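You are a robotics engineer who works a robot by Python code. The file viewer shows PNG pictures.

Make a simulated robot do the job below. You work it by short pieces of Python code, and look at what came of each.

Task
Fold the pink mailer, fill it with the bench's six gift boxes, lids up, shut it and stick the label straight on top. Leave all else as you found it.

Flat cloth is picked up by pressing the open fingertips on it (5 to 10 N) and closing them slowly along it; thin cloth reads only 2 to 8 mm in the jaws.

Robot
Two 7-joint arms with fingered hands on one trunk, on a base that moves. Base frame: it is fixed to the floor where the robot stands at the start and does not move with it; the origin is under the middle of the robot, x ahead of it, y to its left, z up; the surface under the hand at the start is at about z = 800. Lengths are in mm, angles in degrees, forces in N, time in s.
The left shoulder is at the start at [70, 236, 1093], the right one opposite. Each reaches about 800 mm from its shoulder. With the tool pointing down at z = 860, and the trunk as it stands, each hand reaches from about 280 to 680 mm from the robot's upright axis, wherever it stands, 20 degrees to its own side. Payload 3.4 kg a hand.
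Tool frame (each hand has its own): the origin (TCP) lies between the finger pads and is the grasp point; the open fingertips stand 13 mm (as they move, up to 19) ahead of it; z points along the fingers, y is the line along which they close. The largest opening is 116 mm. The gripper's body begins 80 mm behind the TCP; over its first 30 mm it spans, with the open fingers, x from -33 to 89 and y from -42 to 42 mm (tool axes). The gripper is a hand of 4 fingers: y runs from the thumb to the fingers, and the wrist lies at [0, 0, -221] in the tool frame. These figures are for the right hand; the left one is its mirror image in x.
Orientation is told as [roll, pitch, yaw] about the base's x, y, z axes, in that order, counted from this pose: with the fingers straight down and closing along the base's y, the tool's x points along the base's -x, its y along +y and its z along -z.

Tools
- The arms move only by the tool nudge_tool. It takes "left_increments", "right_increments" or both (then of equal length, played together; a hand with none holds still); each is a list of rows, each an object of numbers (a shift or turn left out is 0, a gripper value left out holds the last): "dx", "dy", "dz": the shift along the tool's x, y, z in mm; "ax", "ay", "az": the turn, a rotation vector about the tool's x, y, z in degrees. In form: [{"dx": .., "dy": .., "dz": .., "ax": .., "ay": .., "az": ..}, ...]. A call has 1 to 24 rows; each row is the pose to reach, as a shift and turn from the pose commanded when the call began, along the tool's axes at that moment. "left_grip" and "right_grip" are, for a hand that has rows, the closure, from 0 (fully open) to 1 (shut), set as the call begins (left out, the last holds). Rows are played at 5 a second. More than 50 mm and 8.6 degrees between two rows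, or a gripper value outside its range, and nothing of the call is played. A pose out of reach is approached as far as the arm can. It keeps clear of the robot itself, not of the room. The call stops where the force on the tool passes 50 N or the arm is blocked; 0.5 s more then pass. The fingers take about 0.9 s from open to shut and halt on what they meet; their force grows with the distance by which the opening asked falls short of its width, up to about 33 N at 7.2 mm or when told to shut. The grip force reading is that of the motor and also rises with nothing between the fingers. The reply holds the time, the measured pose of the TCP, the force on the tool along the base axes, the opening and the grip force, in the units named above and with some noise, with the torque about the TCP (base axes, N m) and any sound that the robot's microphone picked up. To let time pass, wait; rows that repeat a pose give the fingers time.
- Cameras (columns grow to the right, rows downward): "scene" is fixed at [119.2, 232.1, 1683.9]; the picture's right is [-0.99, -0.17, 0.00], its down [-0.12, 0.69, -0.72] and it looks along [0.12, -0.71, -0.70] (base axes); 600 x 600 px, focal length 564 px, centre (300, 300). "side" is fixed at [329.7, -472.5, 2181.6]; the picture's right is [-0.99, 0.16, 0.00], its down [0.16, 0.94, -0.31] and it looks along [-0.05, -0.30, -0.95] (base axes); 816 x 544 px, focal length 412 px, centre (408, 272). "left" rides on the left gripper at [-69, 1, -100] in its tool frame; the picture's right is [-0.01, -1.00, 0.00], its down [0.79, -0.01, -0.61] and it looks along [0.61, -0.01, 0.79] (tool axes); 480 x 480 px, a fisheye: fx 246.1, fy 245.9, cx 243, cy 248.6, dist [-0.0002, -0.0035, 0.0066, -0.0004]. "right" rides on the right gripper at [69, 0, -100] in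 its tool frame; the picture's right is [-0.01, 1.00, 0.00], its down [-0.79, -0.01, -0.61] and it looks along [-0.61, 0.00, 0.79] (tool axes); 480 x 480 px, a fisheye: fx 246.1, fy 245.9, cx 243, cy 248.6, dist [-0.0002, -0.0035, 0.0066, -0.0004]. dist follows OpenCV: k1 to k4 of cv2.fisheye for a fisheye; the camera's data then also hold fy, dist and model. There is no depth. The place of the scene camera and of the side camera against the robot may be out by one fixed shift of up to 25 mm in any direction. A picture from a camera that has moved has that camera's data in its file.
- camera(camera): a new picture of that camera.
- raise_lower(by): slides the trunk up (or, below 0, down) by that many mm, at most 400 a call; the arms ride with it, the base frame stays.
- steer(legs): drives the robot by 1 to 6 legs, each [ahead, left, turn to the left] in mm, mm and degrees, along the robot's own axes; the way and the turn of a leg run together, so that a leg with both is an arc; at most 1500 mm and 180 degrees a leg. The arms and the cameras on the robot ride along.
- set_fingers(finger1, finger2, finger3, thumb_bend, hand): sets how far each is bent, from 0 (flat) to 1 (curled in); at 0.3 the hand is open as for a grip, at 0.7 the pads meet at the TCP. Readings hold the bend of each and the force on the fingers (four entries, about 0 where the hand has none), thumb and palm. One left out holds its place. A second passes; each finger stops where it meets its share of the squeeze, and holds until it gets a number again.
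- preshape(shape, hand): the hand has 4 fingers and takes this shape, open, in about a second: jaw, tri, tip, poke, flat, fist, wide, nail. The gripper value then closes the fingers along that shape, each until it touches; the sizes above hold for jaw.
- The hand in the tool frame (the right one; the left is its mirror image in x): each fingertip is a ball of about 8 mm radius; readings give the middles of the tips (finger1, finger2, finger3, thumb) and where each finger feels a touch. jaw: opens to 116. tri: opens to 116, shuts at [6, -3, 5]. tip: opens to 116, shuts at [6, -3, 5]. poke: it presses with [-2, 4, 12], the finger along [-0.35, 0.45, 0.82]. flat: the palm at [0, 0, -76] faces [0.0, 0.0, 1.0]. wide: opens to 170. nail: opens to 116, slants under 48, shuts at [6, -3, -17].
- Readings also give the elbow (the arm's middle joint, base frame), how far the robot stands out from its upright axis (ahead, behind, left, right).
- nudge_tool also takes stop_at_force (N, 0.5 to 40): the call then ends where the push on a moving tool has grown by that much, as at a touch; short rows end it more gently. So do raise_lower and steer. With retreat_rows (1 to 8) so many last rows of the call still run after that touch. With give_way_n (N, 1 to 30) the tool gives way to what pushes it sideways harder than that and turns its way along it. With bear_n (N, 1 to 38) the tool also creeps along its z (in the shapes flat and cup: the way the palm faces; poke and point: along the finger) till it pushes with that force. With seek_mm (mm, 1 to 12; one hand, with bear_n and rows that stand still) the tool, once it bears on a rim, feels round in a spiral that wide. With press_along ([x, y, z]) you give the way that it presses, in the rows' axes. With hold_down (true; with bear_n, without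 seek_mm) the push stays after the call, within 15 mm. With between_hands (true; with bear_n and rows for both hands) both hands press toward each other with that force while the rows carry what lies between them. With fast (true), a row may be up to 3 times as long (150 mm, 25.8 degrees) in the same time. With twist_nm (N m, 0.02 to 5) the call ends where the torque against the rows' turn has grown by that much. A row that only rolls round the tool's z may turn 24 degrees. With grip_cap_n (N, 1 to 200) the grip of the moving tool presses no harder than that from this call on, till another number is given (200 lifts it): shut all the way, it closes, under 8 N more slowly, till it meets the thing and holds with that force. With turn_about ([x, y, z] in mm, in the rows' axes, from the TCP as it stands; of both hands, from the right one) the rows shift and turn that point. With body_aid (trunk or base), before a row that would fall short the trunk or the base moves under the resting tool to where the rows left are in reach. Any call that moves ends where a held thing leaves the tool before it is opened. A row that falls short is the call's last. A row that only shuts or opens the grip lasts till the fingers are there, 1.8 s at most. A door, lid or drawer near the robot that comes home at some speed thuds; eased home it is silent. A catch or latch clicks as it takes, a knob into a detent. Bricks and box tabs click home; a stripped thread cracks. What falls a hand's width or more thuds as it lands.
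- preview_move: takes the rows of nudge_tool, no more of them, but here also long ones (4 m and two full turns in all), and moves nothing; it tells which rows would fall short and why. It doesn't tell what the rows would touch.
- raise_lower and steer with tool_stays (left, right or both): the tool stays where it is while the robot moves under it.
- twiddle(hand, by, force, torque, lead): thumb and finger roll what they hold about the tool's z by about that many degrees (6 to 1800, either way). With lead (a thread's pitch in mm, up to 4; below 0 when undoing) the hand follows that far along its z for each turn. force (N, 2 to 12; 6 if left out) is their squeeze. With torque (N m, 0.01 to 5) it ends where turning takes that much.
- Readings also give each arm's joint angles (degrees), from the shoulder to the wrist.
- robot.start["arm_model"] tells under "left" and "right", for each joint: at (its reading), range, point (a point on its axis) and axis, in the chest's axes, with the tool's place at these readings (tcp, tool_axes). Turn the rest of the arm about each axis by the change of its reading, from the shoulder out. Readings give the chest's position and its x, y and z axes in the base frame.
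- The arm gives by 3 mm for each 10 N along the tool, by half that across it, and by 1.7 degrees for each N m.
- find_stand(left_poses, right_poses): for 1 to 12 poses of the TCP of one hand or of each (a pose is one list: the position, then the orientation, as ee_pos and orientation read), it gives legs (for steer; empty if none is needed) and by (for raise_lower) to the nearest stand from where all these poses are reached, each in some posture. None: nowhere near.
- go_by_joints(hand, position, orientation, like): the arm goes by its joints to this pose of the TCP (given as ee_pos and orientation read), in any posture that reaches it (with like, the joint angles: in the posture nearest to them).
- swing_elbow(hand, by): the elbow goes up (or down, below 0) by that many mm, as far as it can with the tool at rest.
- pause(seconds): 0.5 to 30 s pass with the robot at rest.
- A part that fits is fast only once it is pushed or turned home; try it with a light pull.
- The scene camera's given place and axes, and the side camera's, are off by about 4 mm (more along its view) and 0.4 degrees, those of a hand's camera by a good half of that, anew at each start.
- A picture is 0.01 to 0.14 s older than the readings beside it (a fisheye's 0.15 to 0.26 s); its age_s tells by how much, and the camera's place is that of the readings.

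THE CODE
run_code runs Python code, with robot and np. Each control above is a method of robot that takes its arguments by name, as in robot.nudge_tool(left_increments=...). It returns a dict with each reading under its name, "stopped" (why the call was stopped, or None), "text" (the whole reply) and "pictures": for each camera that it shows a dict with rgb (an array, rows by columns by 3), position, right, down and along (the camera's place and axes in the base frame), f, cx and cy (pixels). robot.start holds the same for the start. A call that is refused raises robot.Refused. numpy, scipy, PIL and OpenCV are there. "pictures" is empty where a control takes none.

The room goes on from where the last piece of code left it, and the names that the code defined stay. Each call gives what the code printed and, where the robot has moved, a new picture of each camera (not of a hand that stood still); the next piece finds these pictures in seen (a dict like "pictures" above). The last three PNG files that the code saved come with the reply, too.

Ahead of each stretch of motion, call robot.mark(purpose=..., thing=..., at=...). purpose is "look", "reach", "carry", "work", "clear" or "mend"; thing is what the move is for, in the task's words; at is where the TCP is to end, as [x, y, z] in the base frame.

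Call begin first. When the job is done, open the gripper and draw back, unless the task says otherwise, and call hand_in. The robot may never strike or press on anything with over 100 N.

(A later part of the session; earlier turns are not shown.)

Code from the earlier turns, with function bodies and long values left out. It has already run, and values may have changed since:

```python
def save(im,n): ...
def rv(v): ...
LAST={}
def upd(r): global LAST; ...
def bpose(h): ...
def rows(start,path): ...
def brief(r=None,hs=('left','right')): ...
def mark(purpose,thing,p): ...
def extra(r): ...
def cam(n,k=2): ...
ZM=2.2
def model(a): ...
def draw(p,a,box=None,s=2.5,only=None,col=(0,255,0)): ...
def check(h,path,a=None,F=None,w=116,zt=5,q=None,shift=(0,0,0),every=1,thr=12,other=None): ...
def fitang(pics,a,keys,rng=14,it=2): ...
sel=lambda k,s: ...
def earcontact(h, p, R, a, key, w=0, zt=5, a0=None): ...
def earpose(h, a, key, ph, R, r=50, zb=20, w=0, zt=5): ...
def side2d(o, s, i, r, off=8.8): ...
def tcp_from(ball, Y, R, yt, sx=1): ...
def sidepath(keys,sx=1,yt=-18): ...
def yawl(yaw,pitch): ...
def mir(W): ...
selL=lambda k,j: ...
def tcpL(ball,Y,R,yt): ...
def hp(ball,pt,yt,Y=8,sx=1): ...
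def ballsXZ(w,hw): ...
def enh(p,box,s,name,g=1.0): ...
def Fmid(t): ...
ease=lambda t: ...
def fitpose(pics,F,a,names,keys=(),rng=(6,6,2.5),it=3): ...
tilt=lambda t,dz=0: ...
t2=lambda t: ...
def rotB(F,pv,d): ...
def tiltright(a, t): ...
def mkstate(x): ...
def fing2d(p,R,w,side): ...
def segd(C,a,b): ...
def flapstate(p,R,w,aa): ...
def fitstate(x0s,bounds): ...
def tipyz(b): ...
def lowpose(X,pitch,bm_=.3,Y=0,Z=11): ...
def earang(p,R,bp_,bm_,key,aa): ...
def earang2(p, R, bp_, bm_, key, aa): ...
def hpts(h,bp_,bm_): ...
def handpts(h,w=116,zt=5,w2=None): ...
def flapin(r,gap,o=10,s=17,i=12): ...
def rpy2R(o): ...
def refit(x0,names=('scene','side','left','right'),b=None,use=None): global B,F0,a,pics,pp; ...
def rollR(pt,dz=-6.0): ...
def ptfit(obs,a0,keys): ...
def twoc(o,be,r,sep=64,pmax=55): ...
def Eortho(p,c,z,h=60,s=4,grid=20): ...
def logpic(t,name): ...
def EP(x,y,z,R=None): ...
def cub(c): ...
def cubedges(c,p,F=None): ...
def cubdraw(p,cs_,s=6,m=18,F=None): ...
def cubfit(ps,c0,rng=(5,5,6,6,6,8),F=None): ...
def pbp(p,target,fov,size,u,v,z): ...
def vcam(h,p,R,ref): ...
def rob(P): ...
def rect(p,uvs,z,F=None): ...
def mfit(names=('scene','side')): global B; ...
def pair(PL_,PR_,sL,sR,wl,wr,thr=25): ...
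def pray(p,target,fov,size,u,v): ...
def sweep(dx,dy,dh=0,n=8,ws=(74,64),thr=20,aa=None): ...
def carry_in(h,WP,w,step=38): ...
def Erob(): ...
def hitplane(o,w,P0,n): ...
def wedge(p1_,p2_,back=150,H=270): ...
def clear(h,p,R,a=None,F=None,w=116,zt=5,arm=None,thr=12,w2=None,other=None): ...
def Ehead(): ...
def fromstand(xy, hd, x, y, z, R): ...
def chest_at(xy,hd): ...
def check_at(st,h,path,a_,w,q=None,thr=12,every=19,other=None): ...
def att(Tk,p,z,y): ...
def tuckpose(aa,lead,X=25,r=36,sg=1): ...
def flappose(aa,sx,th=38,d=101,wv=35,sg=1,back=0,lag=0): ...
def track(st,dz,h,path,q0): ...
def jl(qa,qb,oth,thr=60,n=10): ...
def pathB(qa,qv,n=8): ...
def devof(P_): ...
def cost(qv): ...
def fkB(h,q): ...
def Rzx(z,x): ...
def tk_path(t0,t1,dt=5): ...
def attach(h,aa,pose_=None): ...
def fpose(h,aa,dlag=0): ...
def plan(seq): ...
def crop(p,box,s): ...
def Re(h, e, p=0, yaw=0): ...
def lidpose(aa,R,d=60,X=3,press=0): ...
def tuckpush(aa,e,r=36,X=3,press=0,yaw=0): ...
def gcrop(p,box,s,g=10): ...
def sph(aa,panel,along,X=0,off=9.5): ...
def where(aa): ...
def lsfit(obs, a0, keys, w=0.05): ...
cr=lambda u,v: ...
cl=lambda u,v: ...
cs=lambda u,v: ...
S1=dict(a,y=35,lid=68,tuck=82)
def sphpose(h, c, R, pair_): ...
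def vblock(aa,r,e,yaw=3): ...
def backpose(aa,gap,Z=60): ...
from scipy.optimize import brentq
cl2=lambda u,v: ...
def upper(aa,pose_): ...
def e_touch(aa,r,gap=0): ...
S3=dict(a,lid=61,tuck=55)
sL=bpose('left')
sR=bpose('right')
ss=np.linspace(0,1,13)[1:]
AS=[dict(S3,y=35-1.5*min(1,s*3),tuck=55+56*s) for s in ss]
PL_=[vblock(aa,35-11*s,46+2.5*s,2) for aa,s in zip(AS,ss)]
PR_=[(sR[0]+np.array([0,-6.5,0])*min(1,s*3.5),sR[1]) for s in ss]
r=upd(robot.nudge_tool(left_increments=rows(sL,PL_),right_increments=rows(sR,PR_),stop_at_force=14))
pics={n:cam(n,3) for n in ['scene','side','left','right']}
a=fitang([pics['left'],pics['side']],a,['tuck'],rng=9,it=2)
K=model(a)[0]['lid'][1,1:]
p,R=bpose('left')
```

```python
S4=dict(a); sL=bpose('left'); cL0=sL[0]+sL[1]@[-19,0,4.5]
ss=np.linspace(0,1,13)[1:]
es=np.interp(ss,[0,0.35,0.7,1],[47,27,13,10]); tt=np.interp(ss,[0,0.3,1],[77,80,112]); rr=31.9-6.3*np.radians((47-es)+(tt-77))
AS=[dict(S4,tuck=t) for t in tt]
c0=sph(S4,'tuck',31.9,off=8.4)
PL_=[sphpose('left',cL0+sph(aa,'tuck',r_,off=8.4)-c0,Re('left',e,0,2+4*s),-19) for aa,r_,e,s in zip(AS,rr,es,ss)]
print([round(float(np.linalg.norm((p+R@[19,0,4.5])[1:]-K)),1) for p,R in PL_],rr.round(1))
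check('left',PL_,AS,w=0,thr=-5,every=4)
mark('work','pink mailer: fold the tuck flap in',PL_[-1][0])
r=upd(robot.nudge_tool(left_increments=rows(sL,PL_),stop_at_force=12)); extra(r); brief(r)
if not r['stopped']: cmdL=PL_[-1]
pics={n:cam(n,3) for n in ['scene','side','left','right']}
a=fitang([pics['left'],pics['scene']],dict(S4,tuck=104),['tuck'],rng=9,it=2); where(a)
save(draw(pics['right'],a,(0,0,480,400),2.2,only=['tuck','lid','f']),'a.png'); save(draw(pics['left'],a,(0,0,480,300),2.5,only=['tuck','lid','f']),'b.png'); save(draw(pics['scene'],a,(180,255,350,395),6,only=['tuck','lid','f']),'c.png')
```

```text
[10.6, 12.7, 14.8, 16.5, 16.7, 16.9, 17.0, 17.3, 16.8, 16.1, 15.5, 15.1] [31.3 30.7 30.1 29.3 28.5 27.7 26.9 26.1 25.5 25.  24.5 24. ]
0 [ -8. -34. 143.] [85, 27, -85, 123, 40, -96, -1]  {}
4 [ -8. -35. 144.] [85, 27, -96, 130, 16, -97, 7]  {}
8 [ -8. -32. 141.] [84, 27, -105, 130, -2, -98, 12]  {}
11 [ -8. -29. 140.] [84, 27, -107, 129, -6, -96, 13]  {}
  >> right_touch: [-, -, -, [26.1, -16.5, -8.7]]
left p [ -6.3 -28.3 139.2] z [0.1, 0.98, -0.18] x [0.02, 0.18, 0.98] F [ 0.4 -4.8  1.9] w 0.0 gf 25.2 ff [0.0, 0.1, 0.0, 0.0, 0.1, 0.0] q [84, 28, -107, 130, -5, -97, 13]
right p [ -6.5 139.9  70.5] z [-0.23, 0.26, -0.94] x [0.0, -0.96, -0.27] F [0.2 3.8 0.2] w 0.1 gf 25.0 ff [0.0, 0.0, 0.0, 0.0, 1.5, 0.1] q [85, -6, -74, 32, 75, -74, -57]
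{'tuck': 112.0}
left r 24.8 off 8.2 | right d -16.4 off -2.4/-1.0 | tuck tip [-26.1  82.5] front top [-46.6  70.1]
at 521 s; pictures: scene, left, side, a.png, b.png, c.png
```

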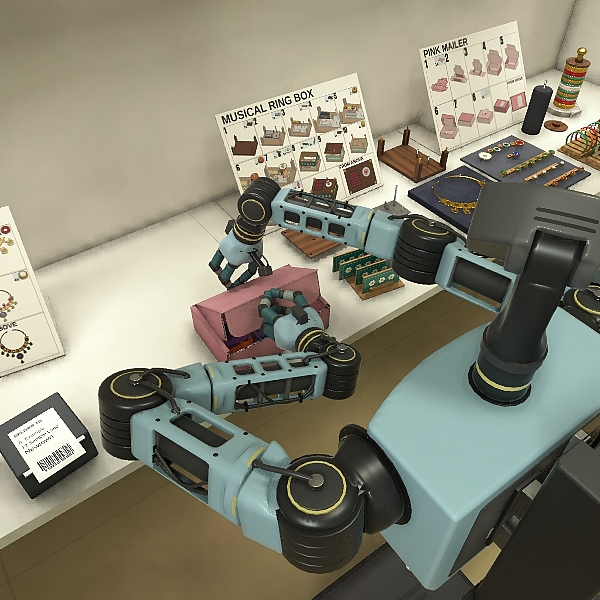

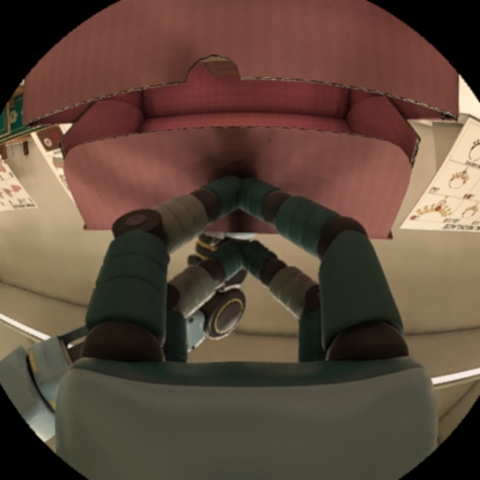

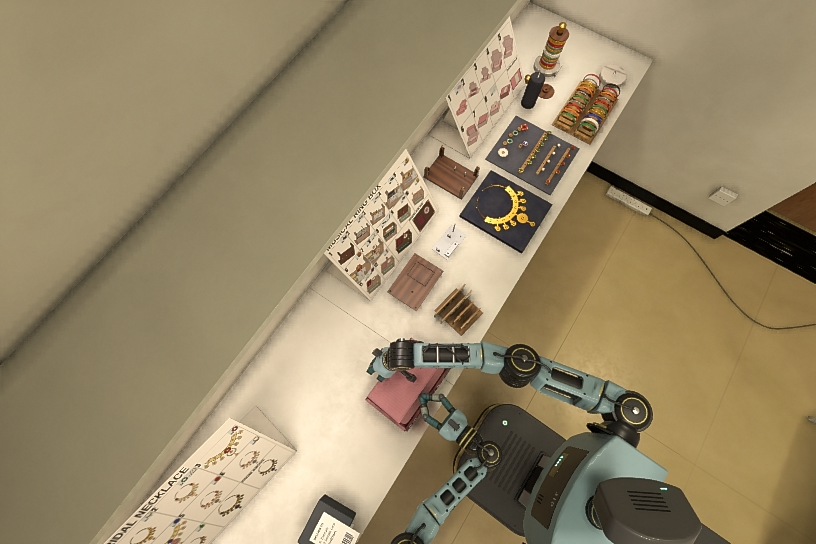

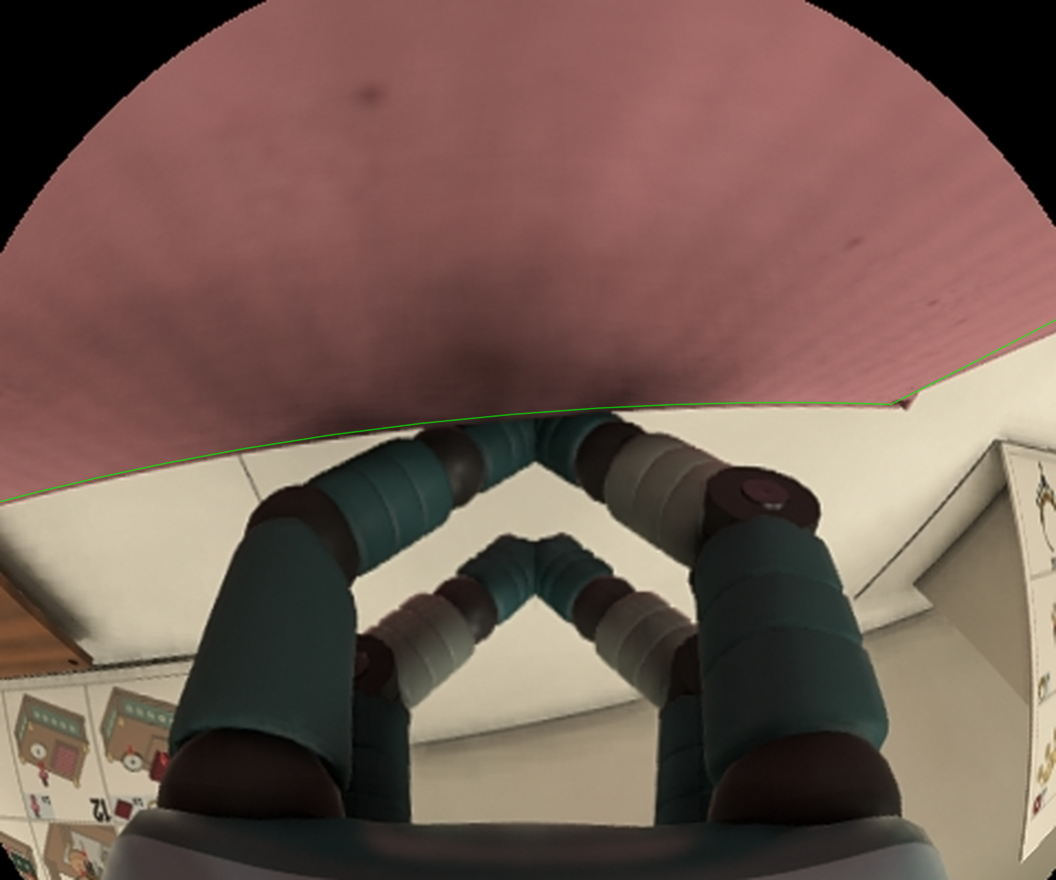

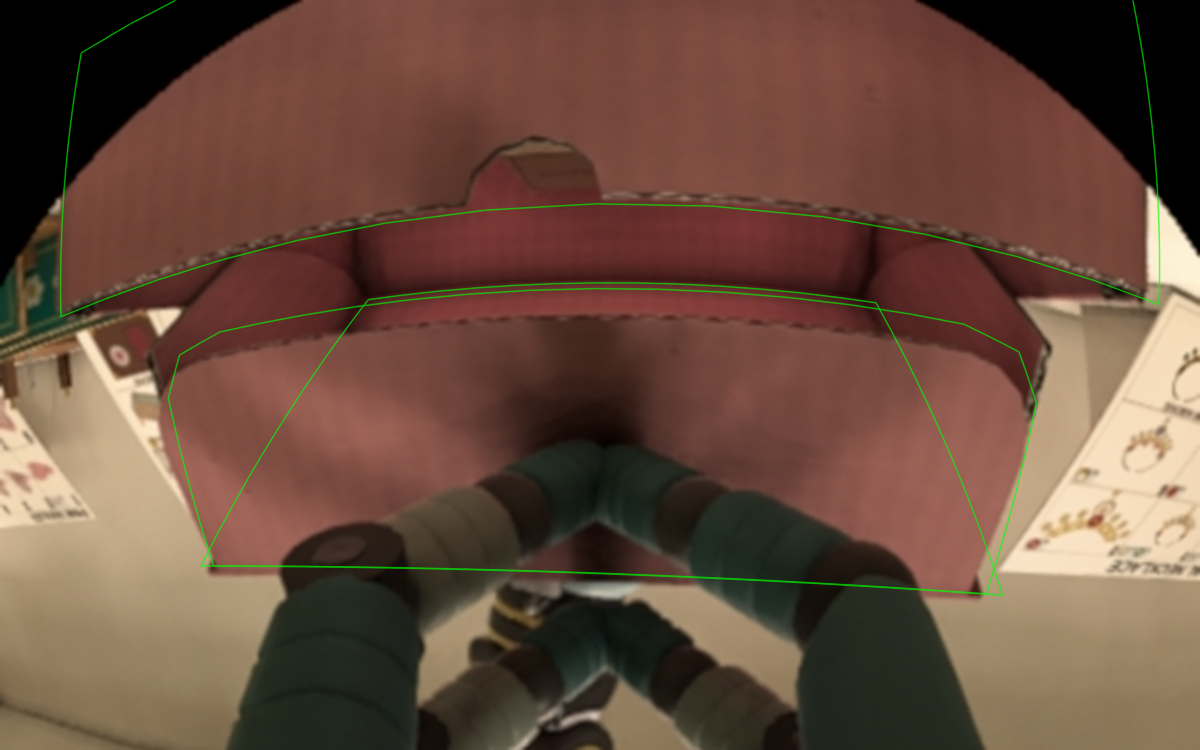

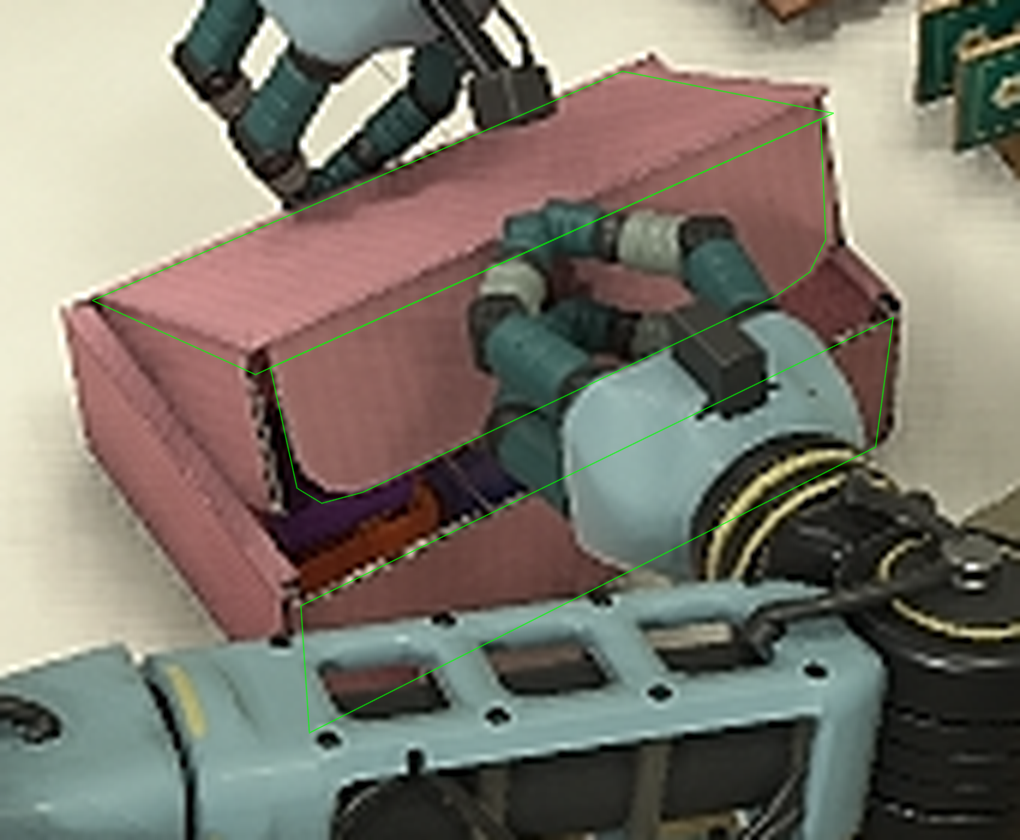

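```python
a=lsfit([('left','lid',1,cl2(211,571)),('left','lid',2,cl2(981,596)),('scene','lid',2,cs(250,352)),('scene','lid',1,cs(826,91))],dict(S4,lid=58,y=35.5),['lid','b'],w=0.3)
a=fitang([pics['left'],pics['scene']],dict(a,tuck=103),['tuck'],rng=9,it=2); where(a)
K=model(a)[0]['lid'][1,1:]; p,R=bpose('left'); print('K',K.round(1),'lower',(p+R@[-19,0,4.5])[1:].round(1),'upper',(p+R@[19,0,4.5])[1:].round(1), 'H',model(a)[0]['lid'][0,1:].round(1))
save(draw(pics['left'],a,(0,0,480,300),2.5,only=['tuck','lid','f']),'b.png'); save(draw(pics['scene'],a,(180,255,350,395),6,only=['tuck','lid','f']),'c.png')
```

```text
{'lid': np.float64(61.9), 'b': np.float64(86.3)} [2.0, -0.4, 2.8, 1.1, -1.0, 0.1, -0.6, 0.4]
{'tuck': 106.5}
left r 31.0 off 9.8 | right d -13.3 off -3.7/-2.4 | tuck tip [-27.7  88. ] front top [-45.6  70.1]
K [-12.1 147. ] lower [-27.4 119.7] upper [-20.4 157. ] H [111.2  70.4]
at 521 s; pictures: b.png, c.png
```

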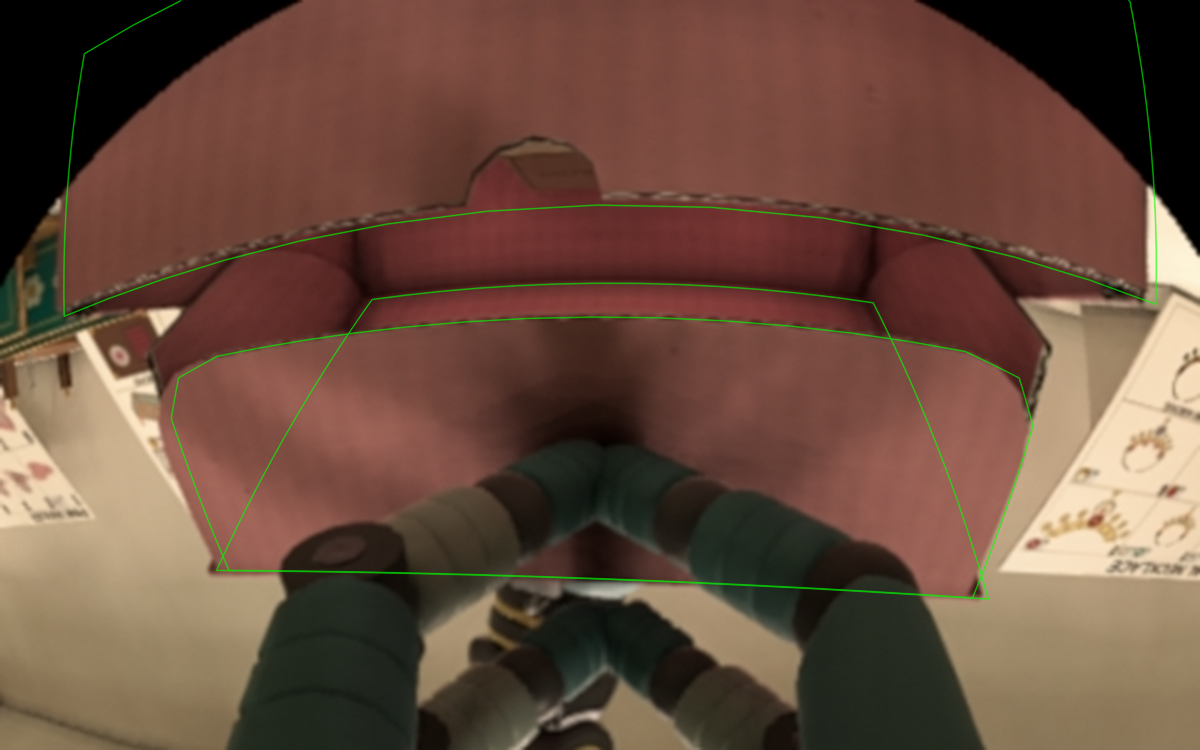

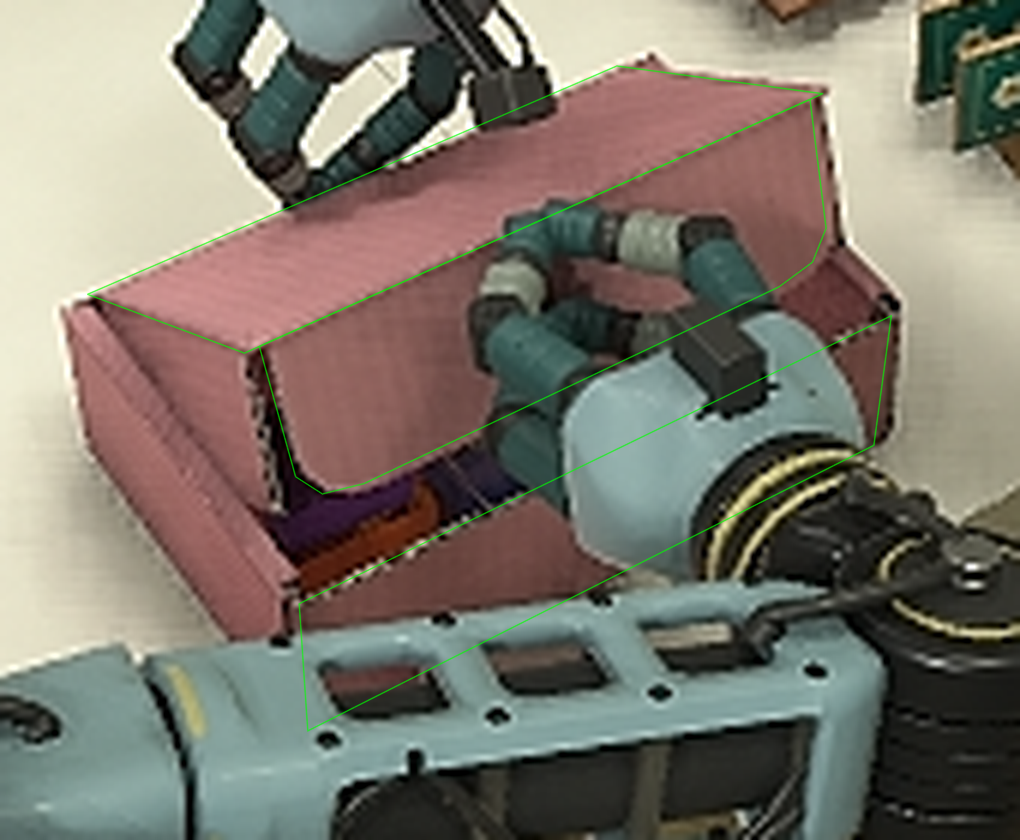

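```python
S5=dict(a); Hh=model(S5)[0]['lid'][0].copy(); sL=bpose('left'); cL0=sL[0]+sL[1]@[-19,0,4.5]
def about(c,deg): v=c-Hh; v[0]=0; return c+rv([deg,0,0])@v-v
ss=np.linspace(0,1,10)[1:]
PL_=[sphpose('left',about(cL0,14.2*s),Re('left',10.3-4*s,0,6),-19) for s in ss]
AS=[dict(S5,lid=S5['lid']+14.2*s) for s in ss]
check('left',PL_,AS,w=0,thr=7,every=4); print((PL_[-1][0]+PL_[-1][1]@[-19,0,4.5]).round(1))
mark('work','pink mailer: lower the lid, tuck into the box',PL_[-1][0])
r=upd(robot.nudge_tool(left_increments=rows(sL,PL_),stop_at_force=9)); extra(r); brief(r)
if not r['stopped']: cmdL=PL_[-1]
pics={n:cam(n,3) for n in ['scene','side','left','right']}
a=dict(AS[-1]); where(a)
save(draw(pics['left'],a,(0,0,480,300),2.5,only=['tuck','lid','f']),'b.png'); save(draw(pics['scene'],a,(180,255,350,395),6,only=['tuck','lid','f']),'c.png')
```

```text
0 [ -6. -30. 135.] [84, 27, -108, 129, -6, -97, 14]  {'tip-lid': 5, 'tip-tuck': 0}
1 [ -6. -31. 131.] [83, 26, -109, 129, -7, -97, 14]  {'tip-lid': 4, 'tip-tuck': 0}
2 [ -6. -32. 128.] [83, 26, -110, 128, -9, -98, 15]  {'tip-lid': 3, 'tip-tuck': 0}
3 [ -6. -34. 124.] [82, 26, -111, 128, -10, -98, 15]  {'tip-lid': 3, 'tip-tuck': 0}
4 [ -7. -35. 120.] [82, 26, -111, 128, -11, -98, 16]  {'tip-lid': 2, 'tip-tuck': 0}
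5 [ -7. -36. 116.] [81, 25, -112, 127, -12, -98, 17]  {'tip-lid': 2, 'tip-tuck': 0}
6 [ -7. -36. 112.] [81, 25, -113, 127, -13, -99, 17]  {'tip-lid': 1, 'tip-tuck': 0}
7 [ -7. -37. 108.] [80, 25, -114, 126, -14, -99, 18]  {'tip-lid': 1, 'tip-tuck': 0}
8 [ -7. -38. 104.] [80, 24, -114, 126, -16, -99, 18]  {'fing-f': 6, 'tip-lid': 0, 'tip-tuck': 0}
[ -6.3 -35.2  84.2]
  >> right_touch: [-, -, -, [25.5, -16.4, -9.6]]
left p [ -7.  -37.7 101.9] z [0.1, 0.99, -0.11] x [0.01, 0.11, 0.99] F [-0.2 -2.3  1.5] w 0.0 gf 25.1 ff [0.0, 0.0, 0.1, 0.1, 0.0, 0.0] q [79, 25, -114, 126, -16, -99, 18]
right p [ -6.5 140.   70.4] z [-0.23, 0.26, -0.94] x [0.0, -0.96, -0.27] F [-0.1  3.3  1.6] w 0.1 gf 25.0 ff [0.1, 0.1, 0.0, 0.0, 1.1, 0.0] q [85, -6, -74, 32, 75, -74, -57]
left r 32.1 off 10.0 | right d -12.2 off -6.9/-5.2 | tuck tip [-27.8  53.2] front top [-45.6  70.1]
at 523 s; pictures: scene, left, side, b.png, c.png
```

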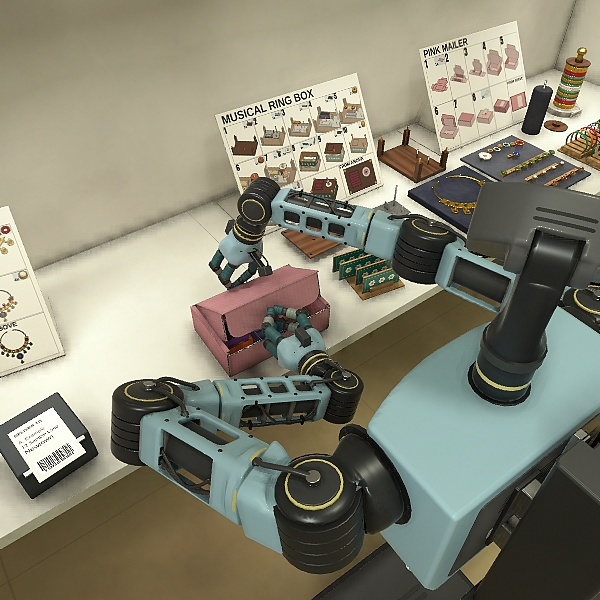

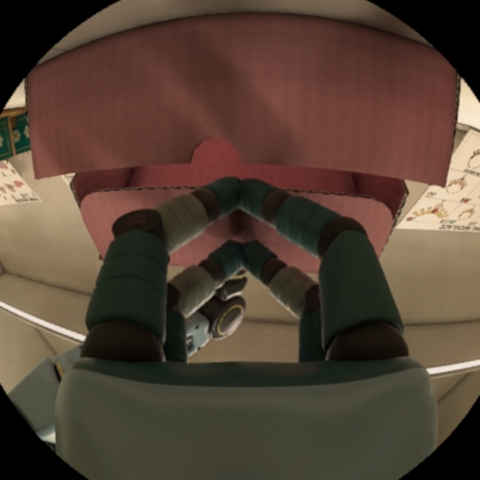

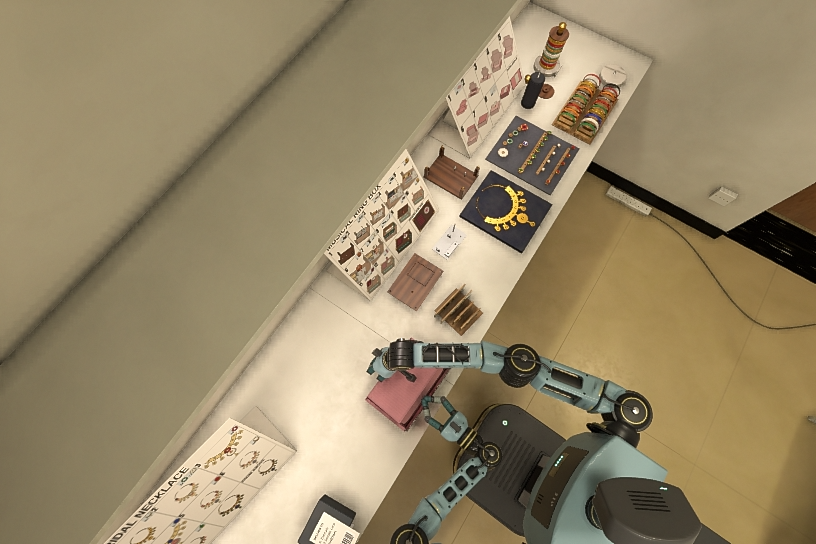

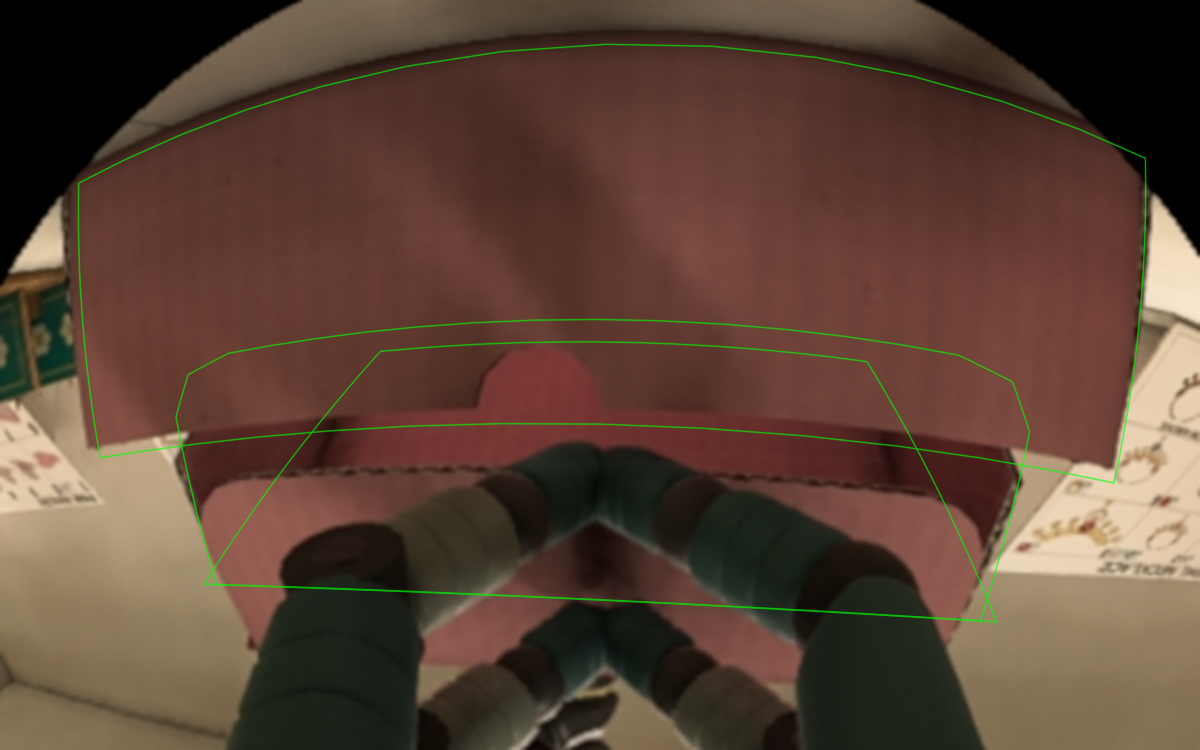

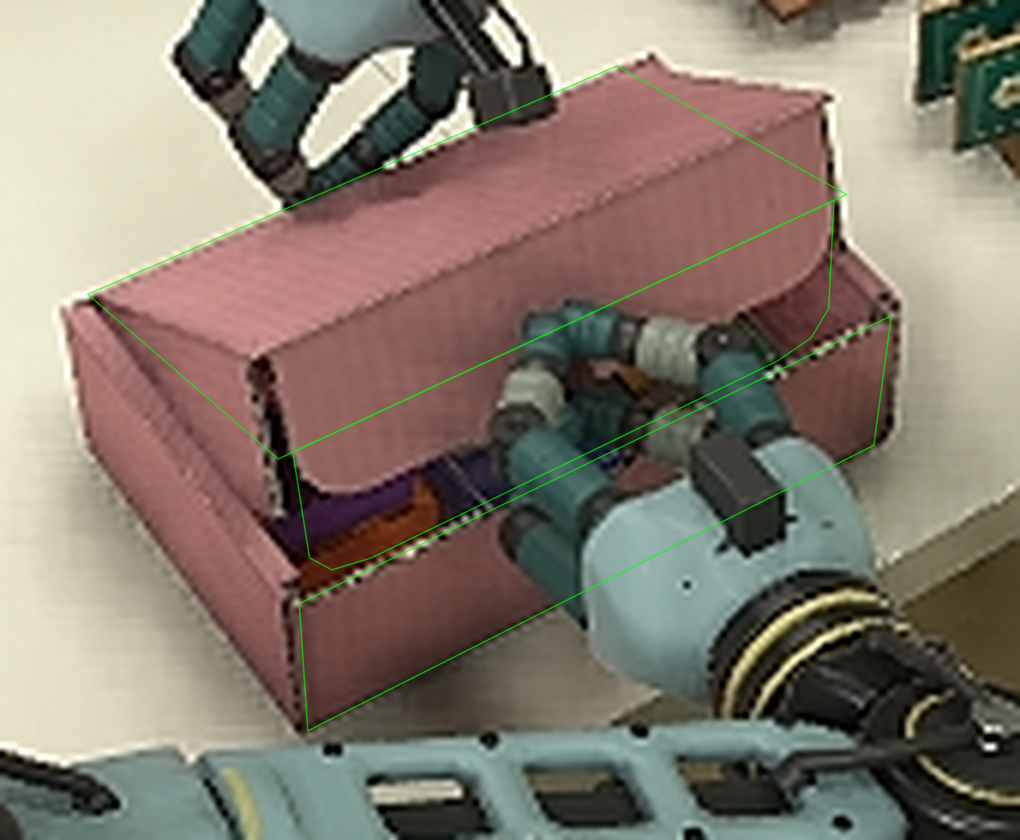

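```python
a=lsfit([('left','lid',1,cl2(250,646)),('scene','lid',2,cs(252,358)),('scene','lid',1,cs(829,97))],dict(S5),['lid'],w=0.3)
a=fitang([pics['left'],pics['scene']],dict(a,tuck=104),['tuck'],rng=9,it=2); where(a)
K=model(a)[0]['lid'][1,1:]; p,R=bpose('left'); print('K',K.round(1),'lower',(p+R@[-19,0,4.5])[1:].round(1),'upper',(p+R@[19,0,4.5])[1:].round(1), 'H',model(a)[0]['lid'][0,1:].round(1))
p,R=bpose('right'); print('right tips',[(p+R@t).round(1).tolist() for t in np.array(LAST['right_fingertips'])],'touch',(p+R@[25.5,-16.4,-9.6]).round(1))
print(LAST['left_fingertips'])
save(draw(pics['left'],a,(0,100,480,320),2.5,only=['tuck','lid','f']),'b.png'); save(draw(pics['scene'],a,(180,255,350,395),6,only=['tuck','lid','f']),'c.png'); save(draw(pics['right'],a,(0,100,480,300),2.2,only=['tuck','lid','f']),'a.png')
```

```text
{'lid': np.float64(63.4)} [1.5, -0.0, -0.7, 1.0, -0.6, 1.2]
{'tuck': 110.0}
left r 64.5 off 12.3 | right d -13.4 off -4.0/-2.7 | tuck tip [-24.5  83.6] front top [-45.6  70.1]
K [-14.  143.8] lower [-35.3  82.5] upper [-31.2 120.3] H [111.2  70.4]
right tips [[-12.5, 122.3, 61.3], [-12.1, 159.2, 72.6], [-3.8, 159.5, 70.7], [-4.2, 123.6, 62.0]] touch [ 11.7 114.   69. ]
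[[-18.8, 7.0, 5.1], [18.7, 4.8, 3.6], [19.1, -3.4, 3.6], [-18.8, -2.4, 2.5]]
at 523 s; pictures: b.png, c.png, a.png
```

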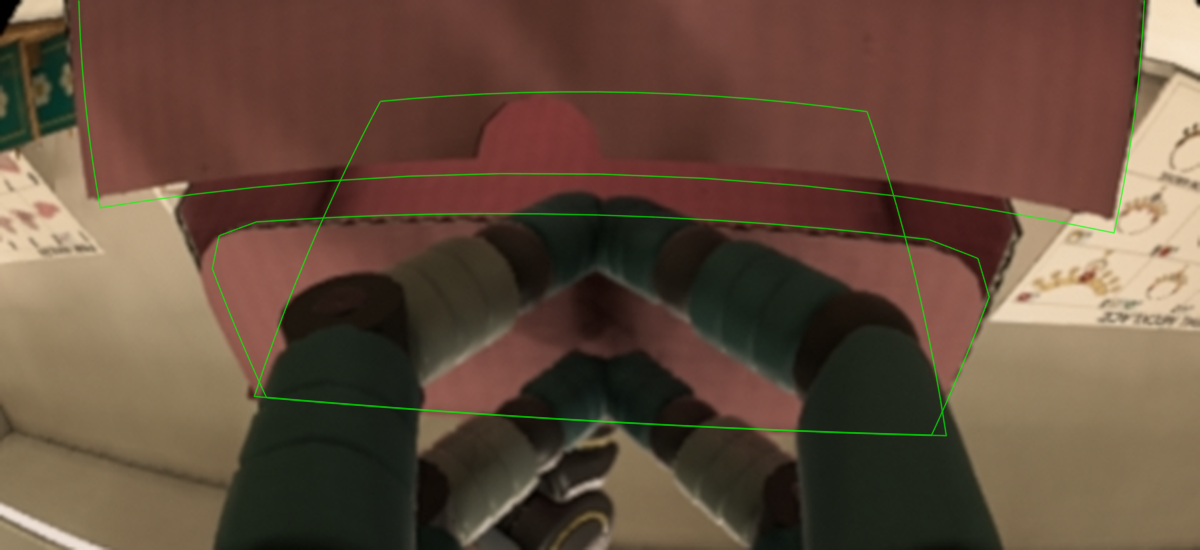

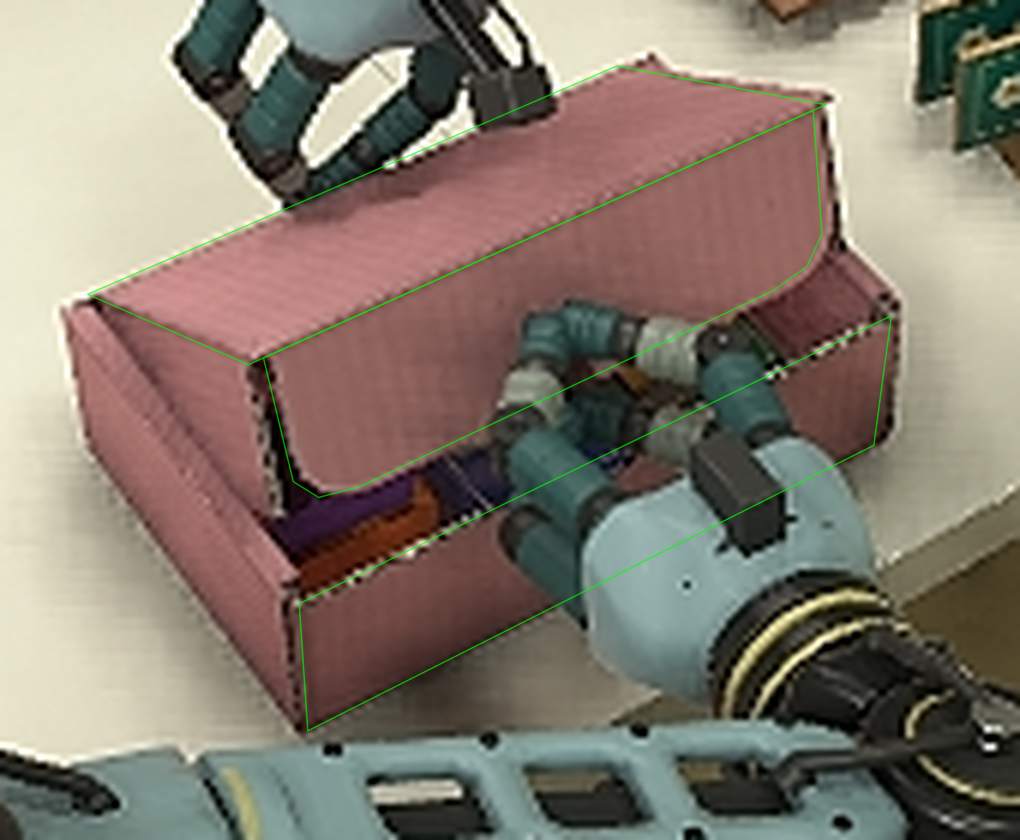

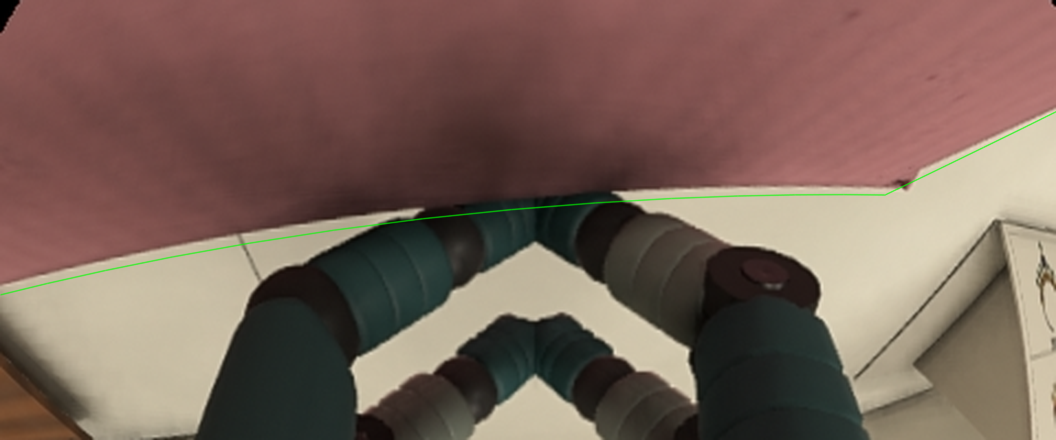

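```python
S6=dict(a,y=35,b=88,lid=61.6,tuck=104); Hy,Hz=110.9,70.4
sR=bpose('right'); sL=bpose('left'); cR0=sR[0]+sR[1]@[19,0,4.5]; cL0=sL[0]+sL[1]@[-19,0,4.5]; print(cR0.round(1),cL0.round(1))
def onlid(lam,d,off): l=np.radians(lam); return np.array([-8,Hy-d*np.cos(l)+off*np.sin(l),Hz+d*np.sin(l)+off*np.cos(l)])
C=[np.array([-8,120.8,67.]),np.array([-8,119.3,72.5]),np.array([-8,117.2,76.3])]+[onlid(30.4,d,8.8) for d in (0,9,19,29,38)]+[onlid(l,38,o) for l,o in ((28.5,8),(26,7.3),(23,7),(20.5,7),(18,7))]
eR=np.interp(np.arange(len(C)),[0,2,7],[74,75,82])
PR_=[sphpose('right',c,Re('right',e,13,4),19) for c,e in zip(C,eR)]
n=len(C); PL_=[sphpose('left',cL0+np.array([0,0.5,6])*np.interp(i,[-1,2,7],[0,0.35,1]),Re('left',np.interp(i,[-1,4,9],[6.3,6.3,-2]),0,6),-19) for i in range(n)]
AS=[S6]*8+[dict(S6,lid=92-l) for l in (28.5,26,23,20.5,18)]
check('right',PR_,AS,w=0,thr=-3,every=4); print(clear('right',*PR_[7],S6,w=0,thr=20)); print(clear('left',*PL_[-1],AS[-1],w=0,thr=12)); pair(PL_,PR_,sL,sR,0,0,thr=30)
```

```text
[ -7.5 122.9  61.1] [ -6.8 -35.3  82.5]
0 [ -7. 138.  76.] [85, -5, -74, 33, 76, -74, -56]  {}
4 [ -7. 125.  91.] [87, -6, -73, 31, 78, -79, -58]  {}
8 [ -8. 100. 102.] [87, -2, -72, 39, 80, -85, -54]  {}
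9 [ -8.  98. 101.] [86, -2, -72, 40, 79, -85, -53]  {'tip-lid': -3}
10 [-8. 97. 99.] [86, -1, -72, 41, 79, -84, -53]  {'tip-lid': -4}
11 [-8. 96. 97.] [86, -1, -72, 42, 79, -84, -52]  {'tip-lid': -4}
12 [-8. 95. 96.] [86, -1, -72, 42, 79, -84, -52]  {'tip-lid': -4}
{'fing-lid': 4, 'tip-lid': -2}
{'fing-f': 9, 'tip-f': 12, 'fing-lid': 11, 'tip-lid': 5, 'fing-tuck': 5, 'tip-tuck': -4}
hand-hand {}
at 523 s; pictures: none, as the robot has not moved
```

```python
mark('work','pink mailer: press the lid down',PR_[8][0])
r=upd(robot.nudge_tool(left_increments=rows(sL,PL_[:9]),right_increments=rows((sR[0]+[0,-0.7,0],sR[1]),PR_[:9]),stop_at_force=20)); extra(r); brief(r)
print(PL_[8][0],PR_[8][0])
pics={n:cam(n,3) for n in ['scene','side','left','right']}
a=dict(S6,lid=62.5); where(a)
save(draw(pics['left'],a,(0,100,480,320),2.5,only=['tuck','lid','f']),'b.png'); save(draw(pics['scene'],a,(180,255,350,395),6,only=['tuck','lid','f']),'c.png'); save(draw(pics['right'],a,(0,0,480,300),2.2,only=['tuck','lid','f']),'a.png')
```

```text
left p [ -7.4 -39.5 108.1] z [0.11, 0.99, 0.01] x [-0.0, -0.01, 1.0] F [ 1.2 -3.  -0.8] w 0.0 gf 25.2 ff [0.1, 0.0, 0.0, 0.0, 0.1, 0.0] q [79, 24, -118, 124, -24, -102, 20]
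right p [ -7.2 100.6 105.2] z [-0.23, 0.13, -0.96] x [0.03, -0.99, -0.14] F [-0.2  5.7  6.3] w 0.1 gf 25.2 ff [0.1, 0.1, 0.0, 0.1, 0.1, 0.0] q [87, -2, -71, 40, 78, -85, -53]
[ -7.3 -39.4 107.5] [ -7.7  99.6 102.5]
left r 56.1 off 4.7 | right d 37.8 off 9.2/10.6 | tuck tip [-33.5  83. ] front top [-46.1  70.1]
at 526 s; pictures: scene, right, left, side, b.png, c.png, a.png
```

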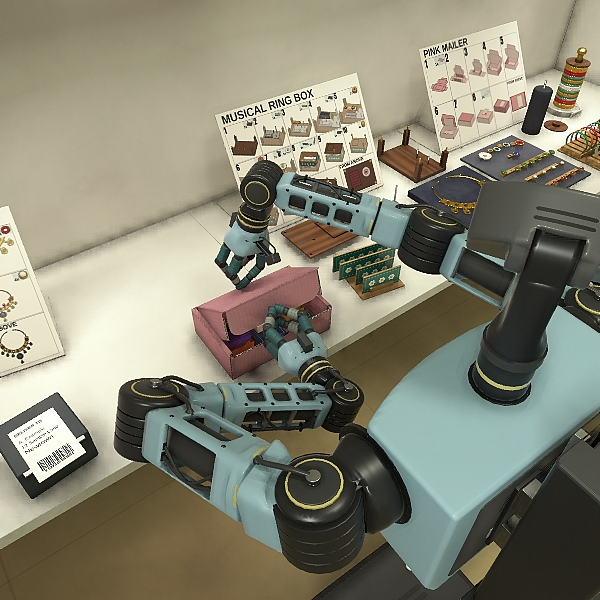

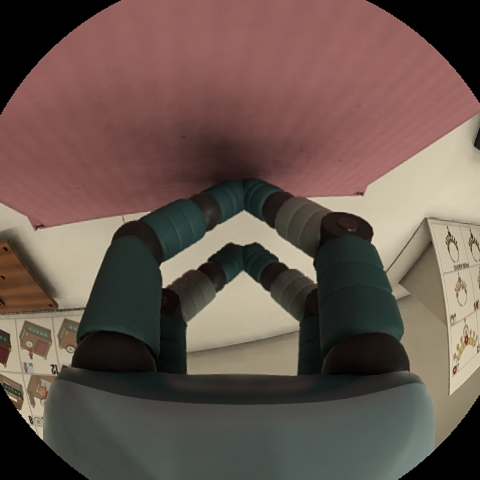

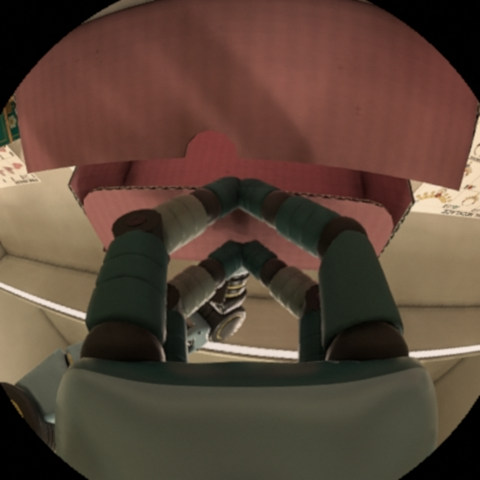

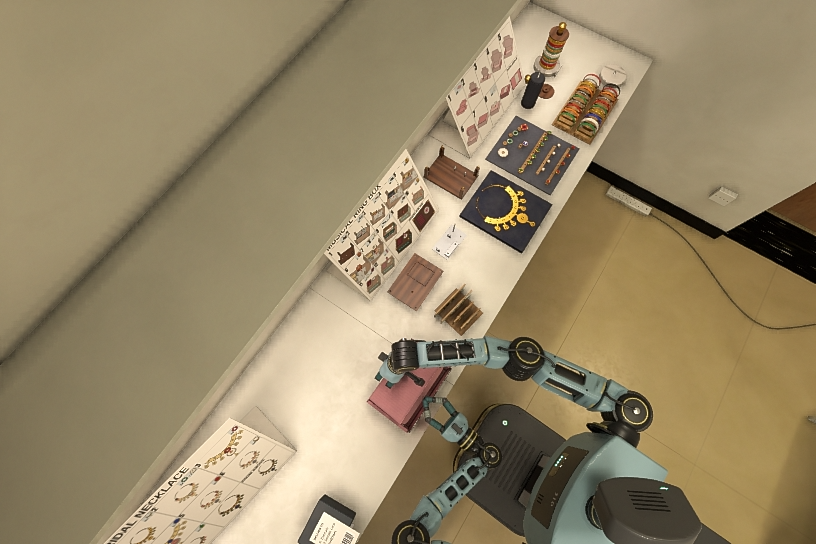

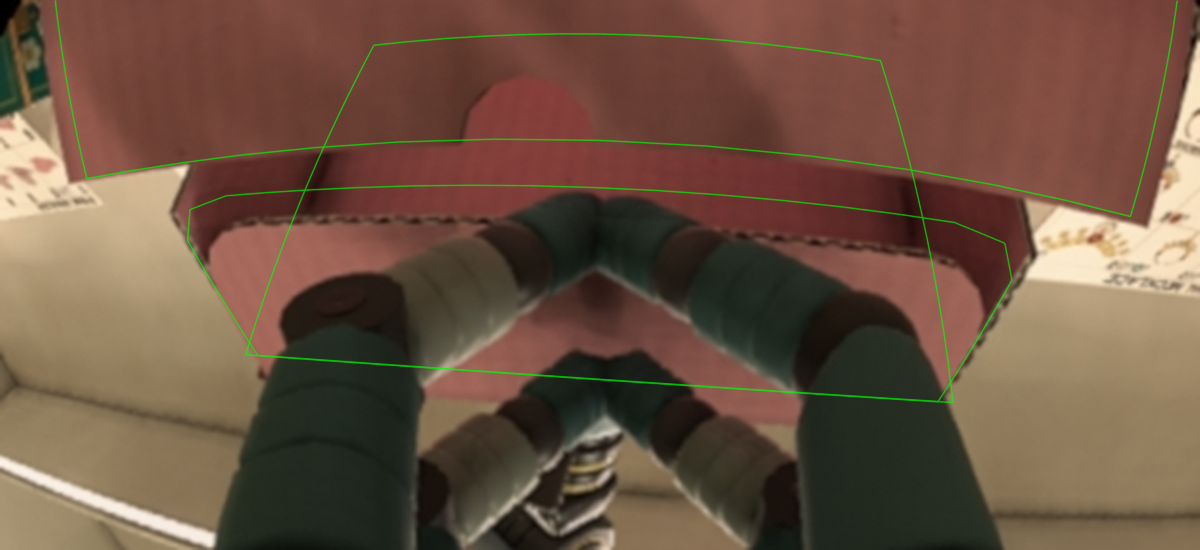

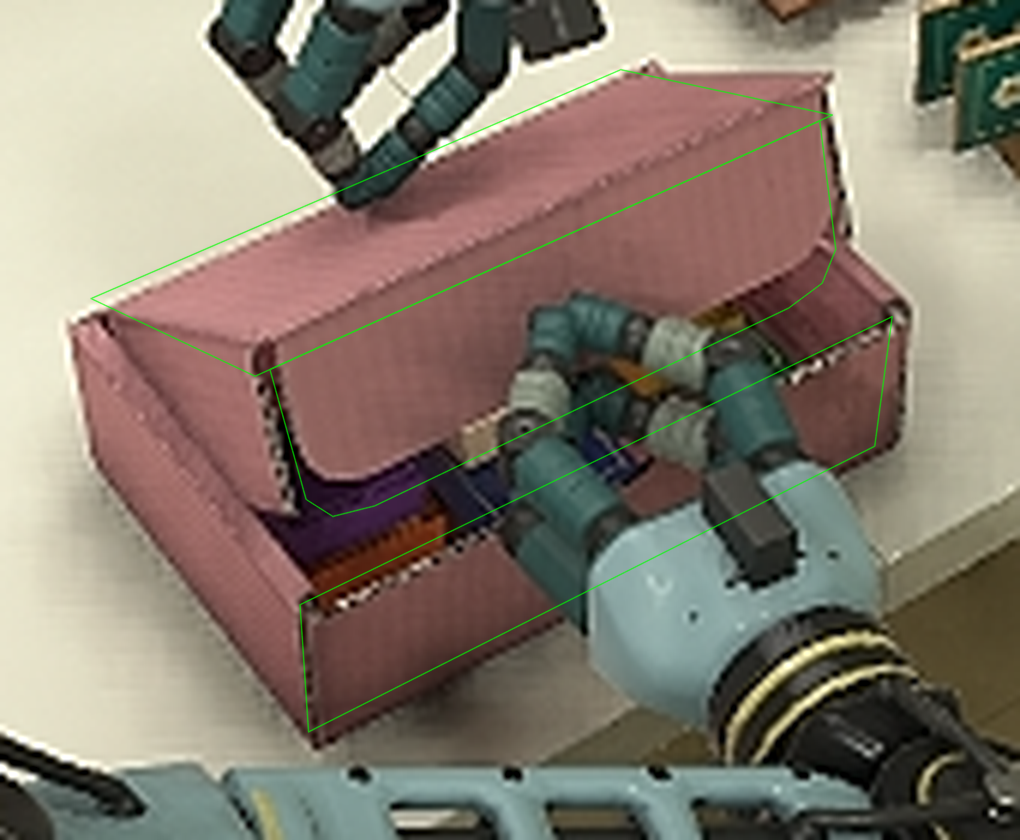

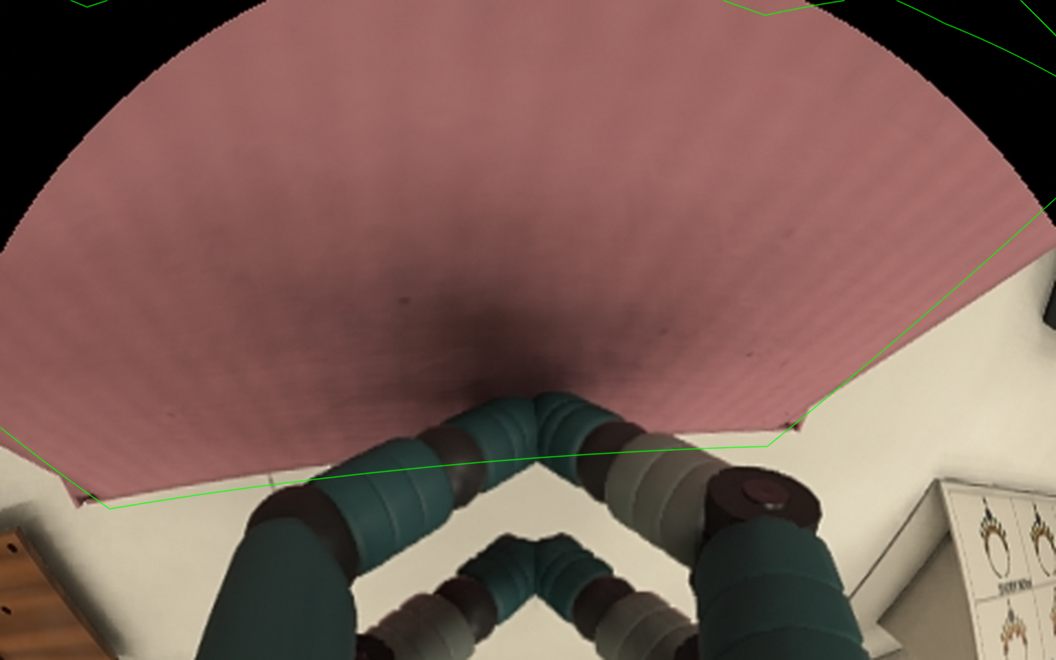

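```python
cr2=lambda u,v:(u/2.2-0.3,v/2.2-0.3); cl3=lambda u,v:(u/2.5-0.3,100+v/2.5-0.3)
a=lsfit([('left','lid',1,cl3(262,374)),('scene','lid',2,cs(254,346)),('scene','lid',1,cs(828,79)),('right','lid',3,cr2(783,425)),('right','lid',0,cr2(98,496)),('left','f',1,cl3(78,181)),('left','f',2,cl3(1141,222))],dict(S6,y=29,lid=57,b=89),['x','y','tz','lid'],w=0.1)
a=fitang([pics['left'],pics['scene']],dict(a,tuck=110),['tuck'],rng=9,it=2); where(a)
M=model(a)[0]; p,R=bpose('left'); print('K',M['lid'][1:3,1:].mean(0).round(1),'lower',(p+R@[-19,0,4.5])[1:].round(1),'upper',(p+R@[19,0,4.5])[1:].round(1), 'H',M['lid'][[0,3],1:].mean(0).round(1))
save(draw(pics['left'],a,(0,100,480,320),2.5,only=['tuck','lid','f']),'b.png'); save(draw(pics['scene'],a,(180,255,350,395),6,only=['tuck','lid','f']),'c.png')
```

```text
{'x': np.float64(4.7), 'y': np.float64(30.6), 'tz': np.float64(-0.3), 'lid': np.float64(55.9)} [-0.8, 1.2, -0.0, -0.2, 0.2, -0.1, -3.5, 1.5, 3.7, 0.8, -1.2, 1.0, 0.3, 2.7]
{'tuck': 112.5}
left r 68.0 off 6.7 | right d 33.8 off 8.7/10.0 | tuck tip [-27.3  94.4] front top [-48.8  70.1]
K [-13.5 154.1] lower [-34.8  89.1] upper [-35.1 127.1] H [105.2  70.5]
at 526 s; pictures: b.png, c.png
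```

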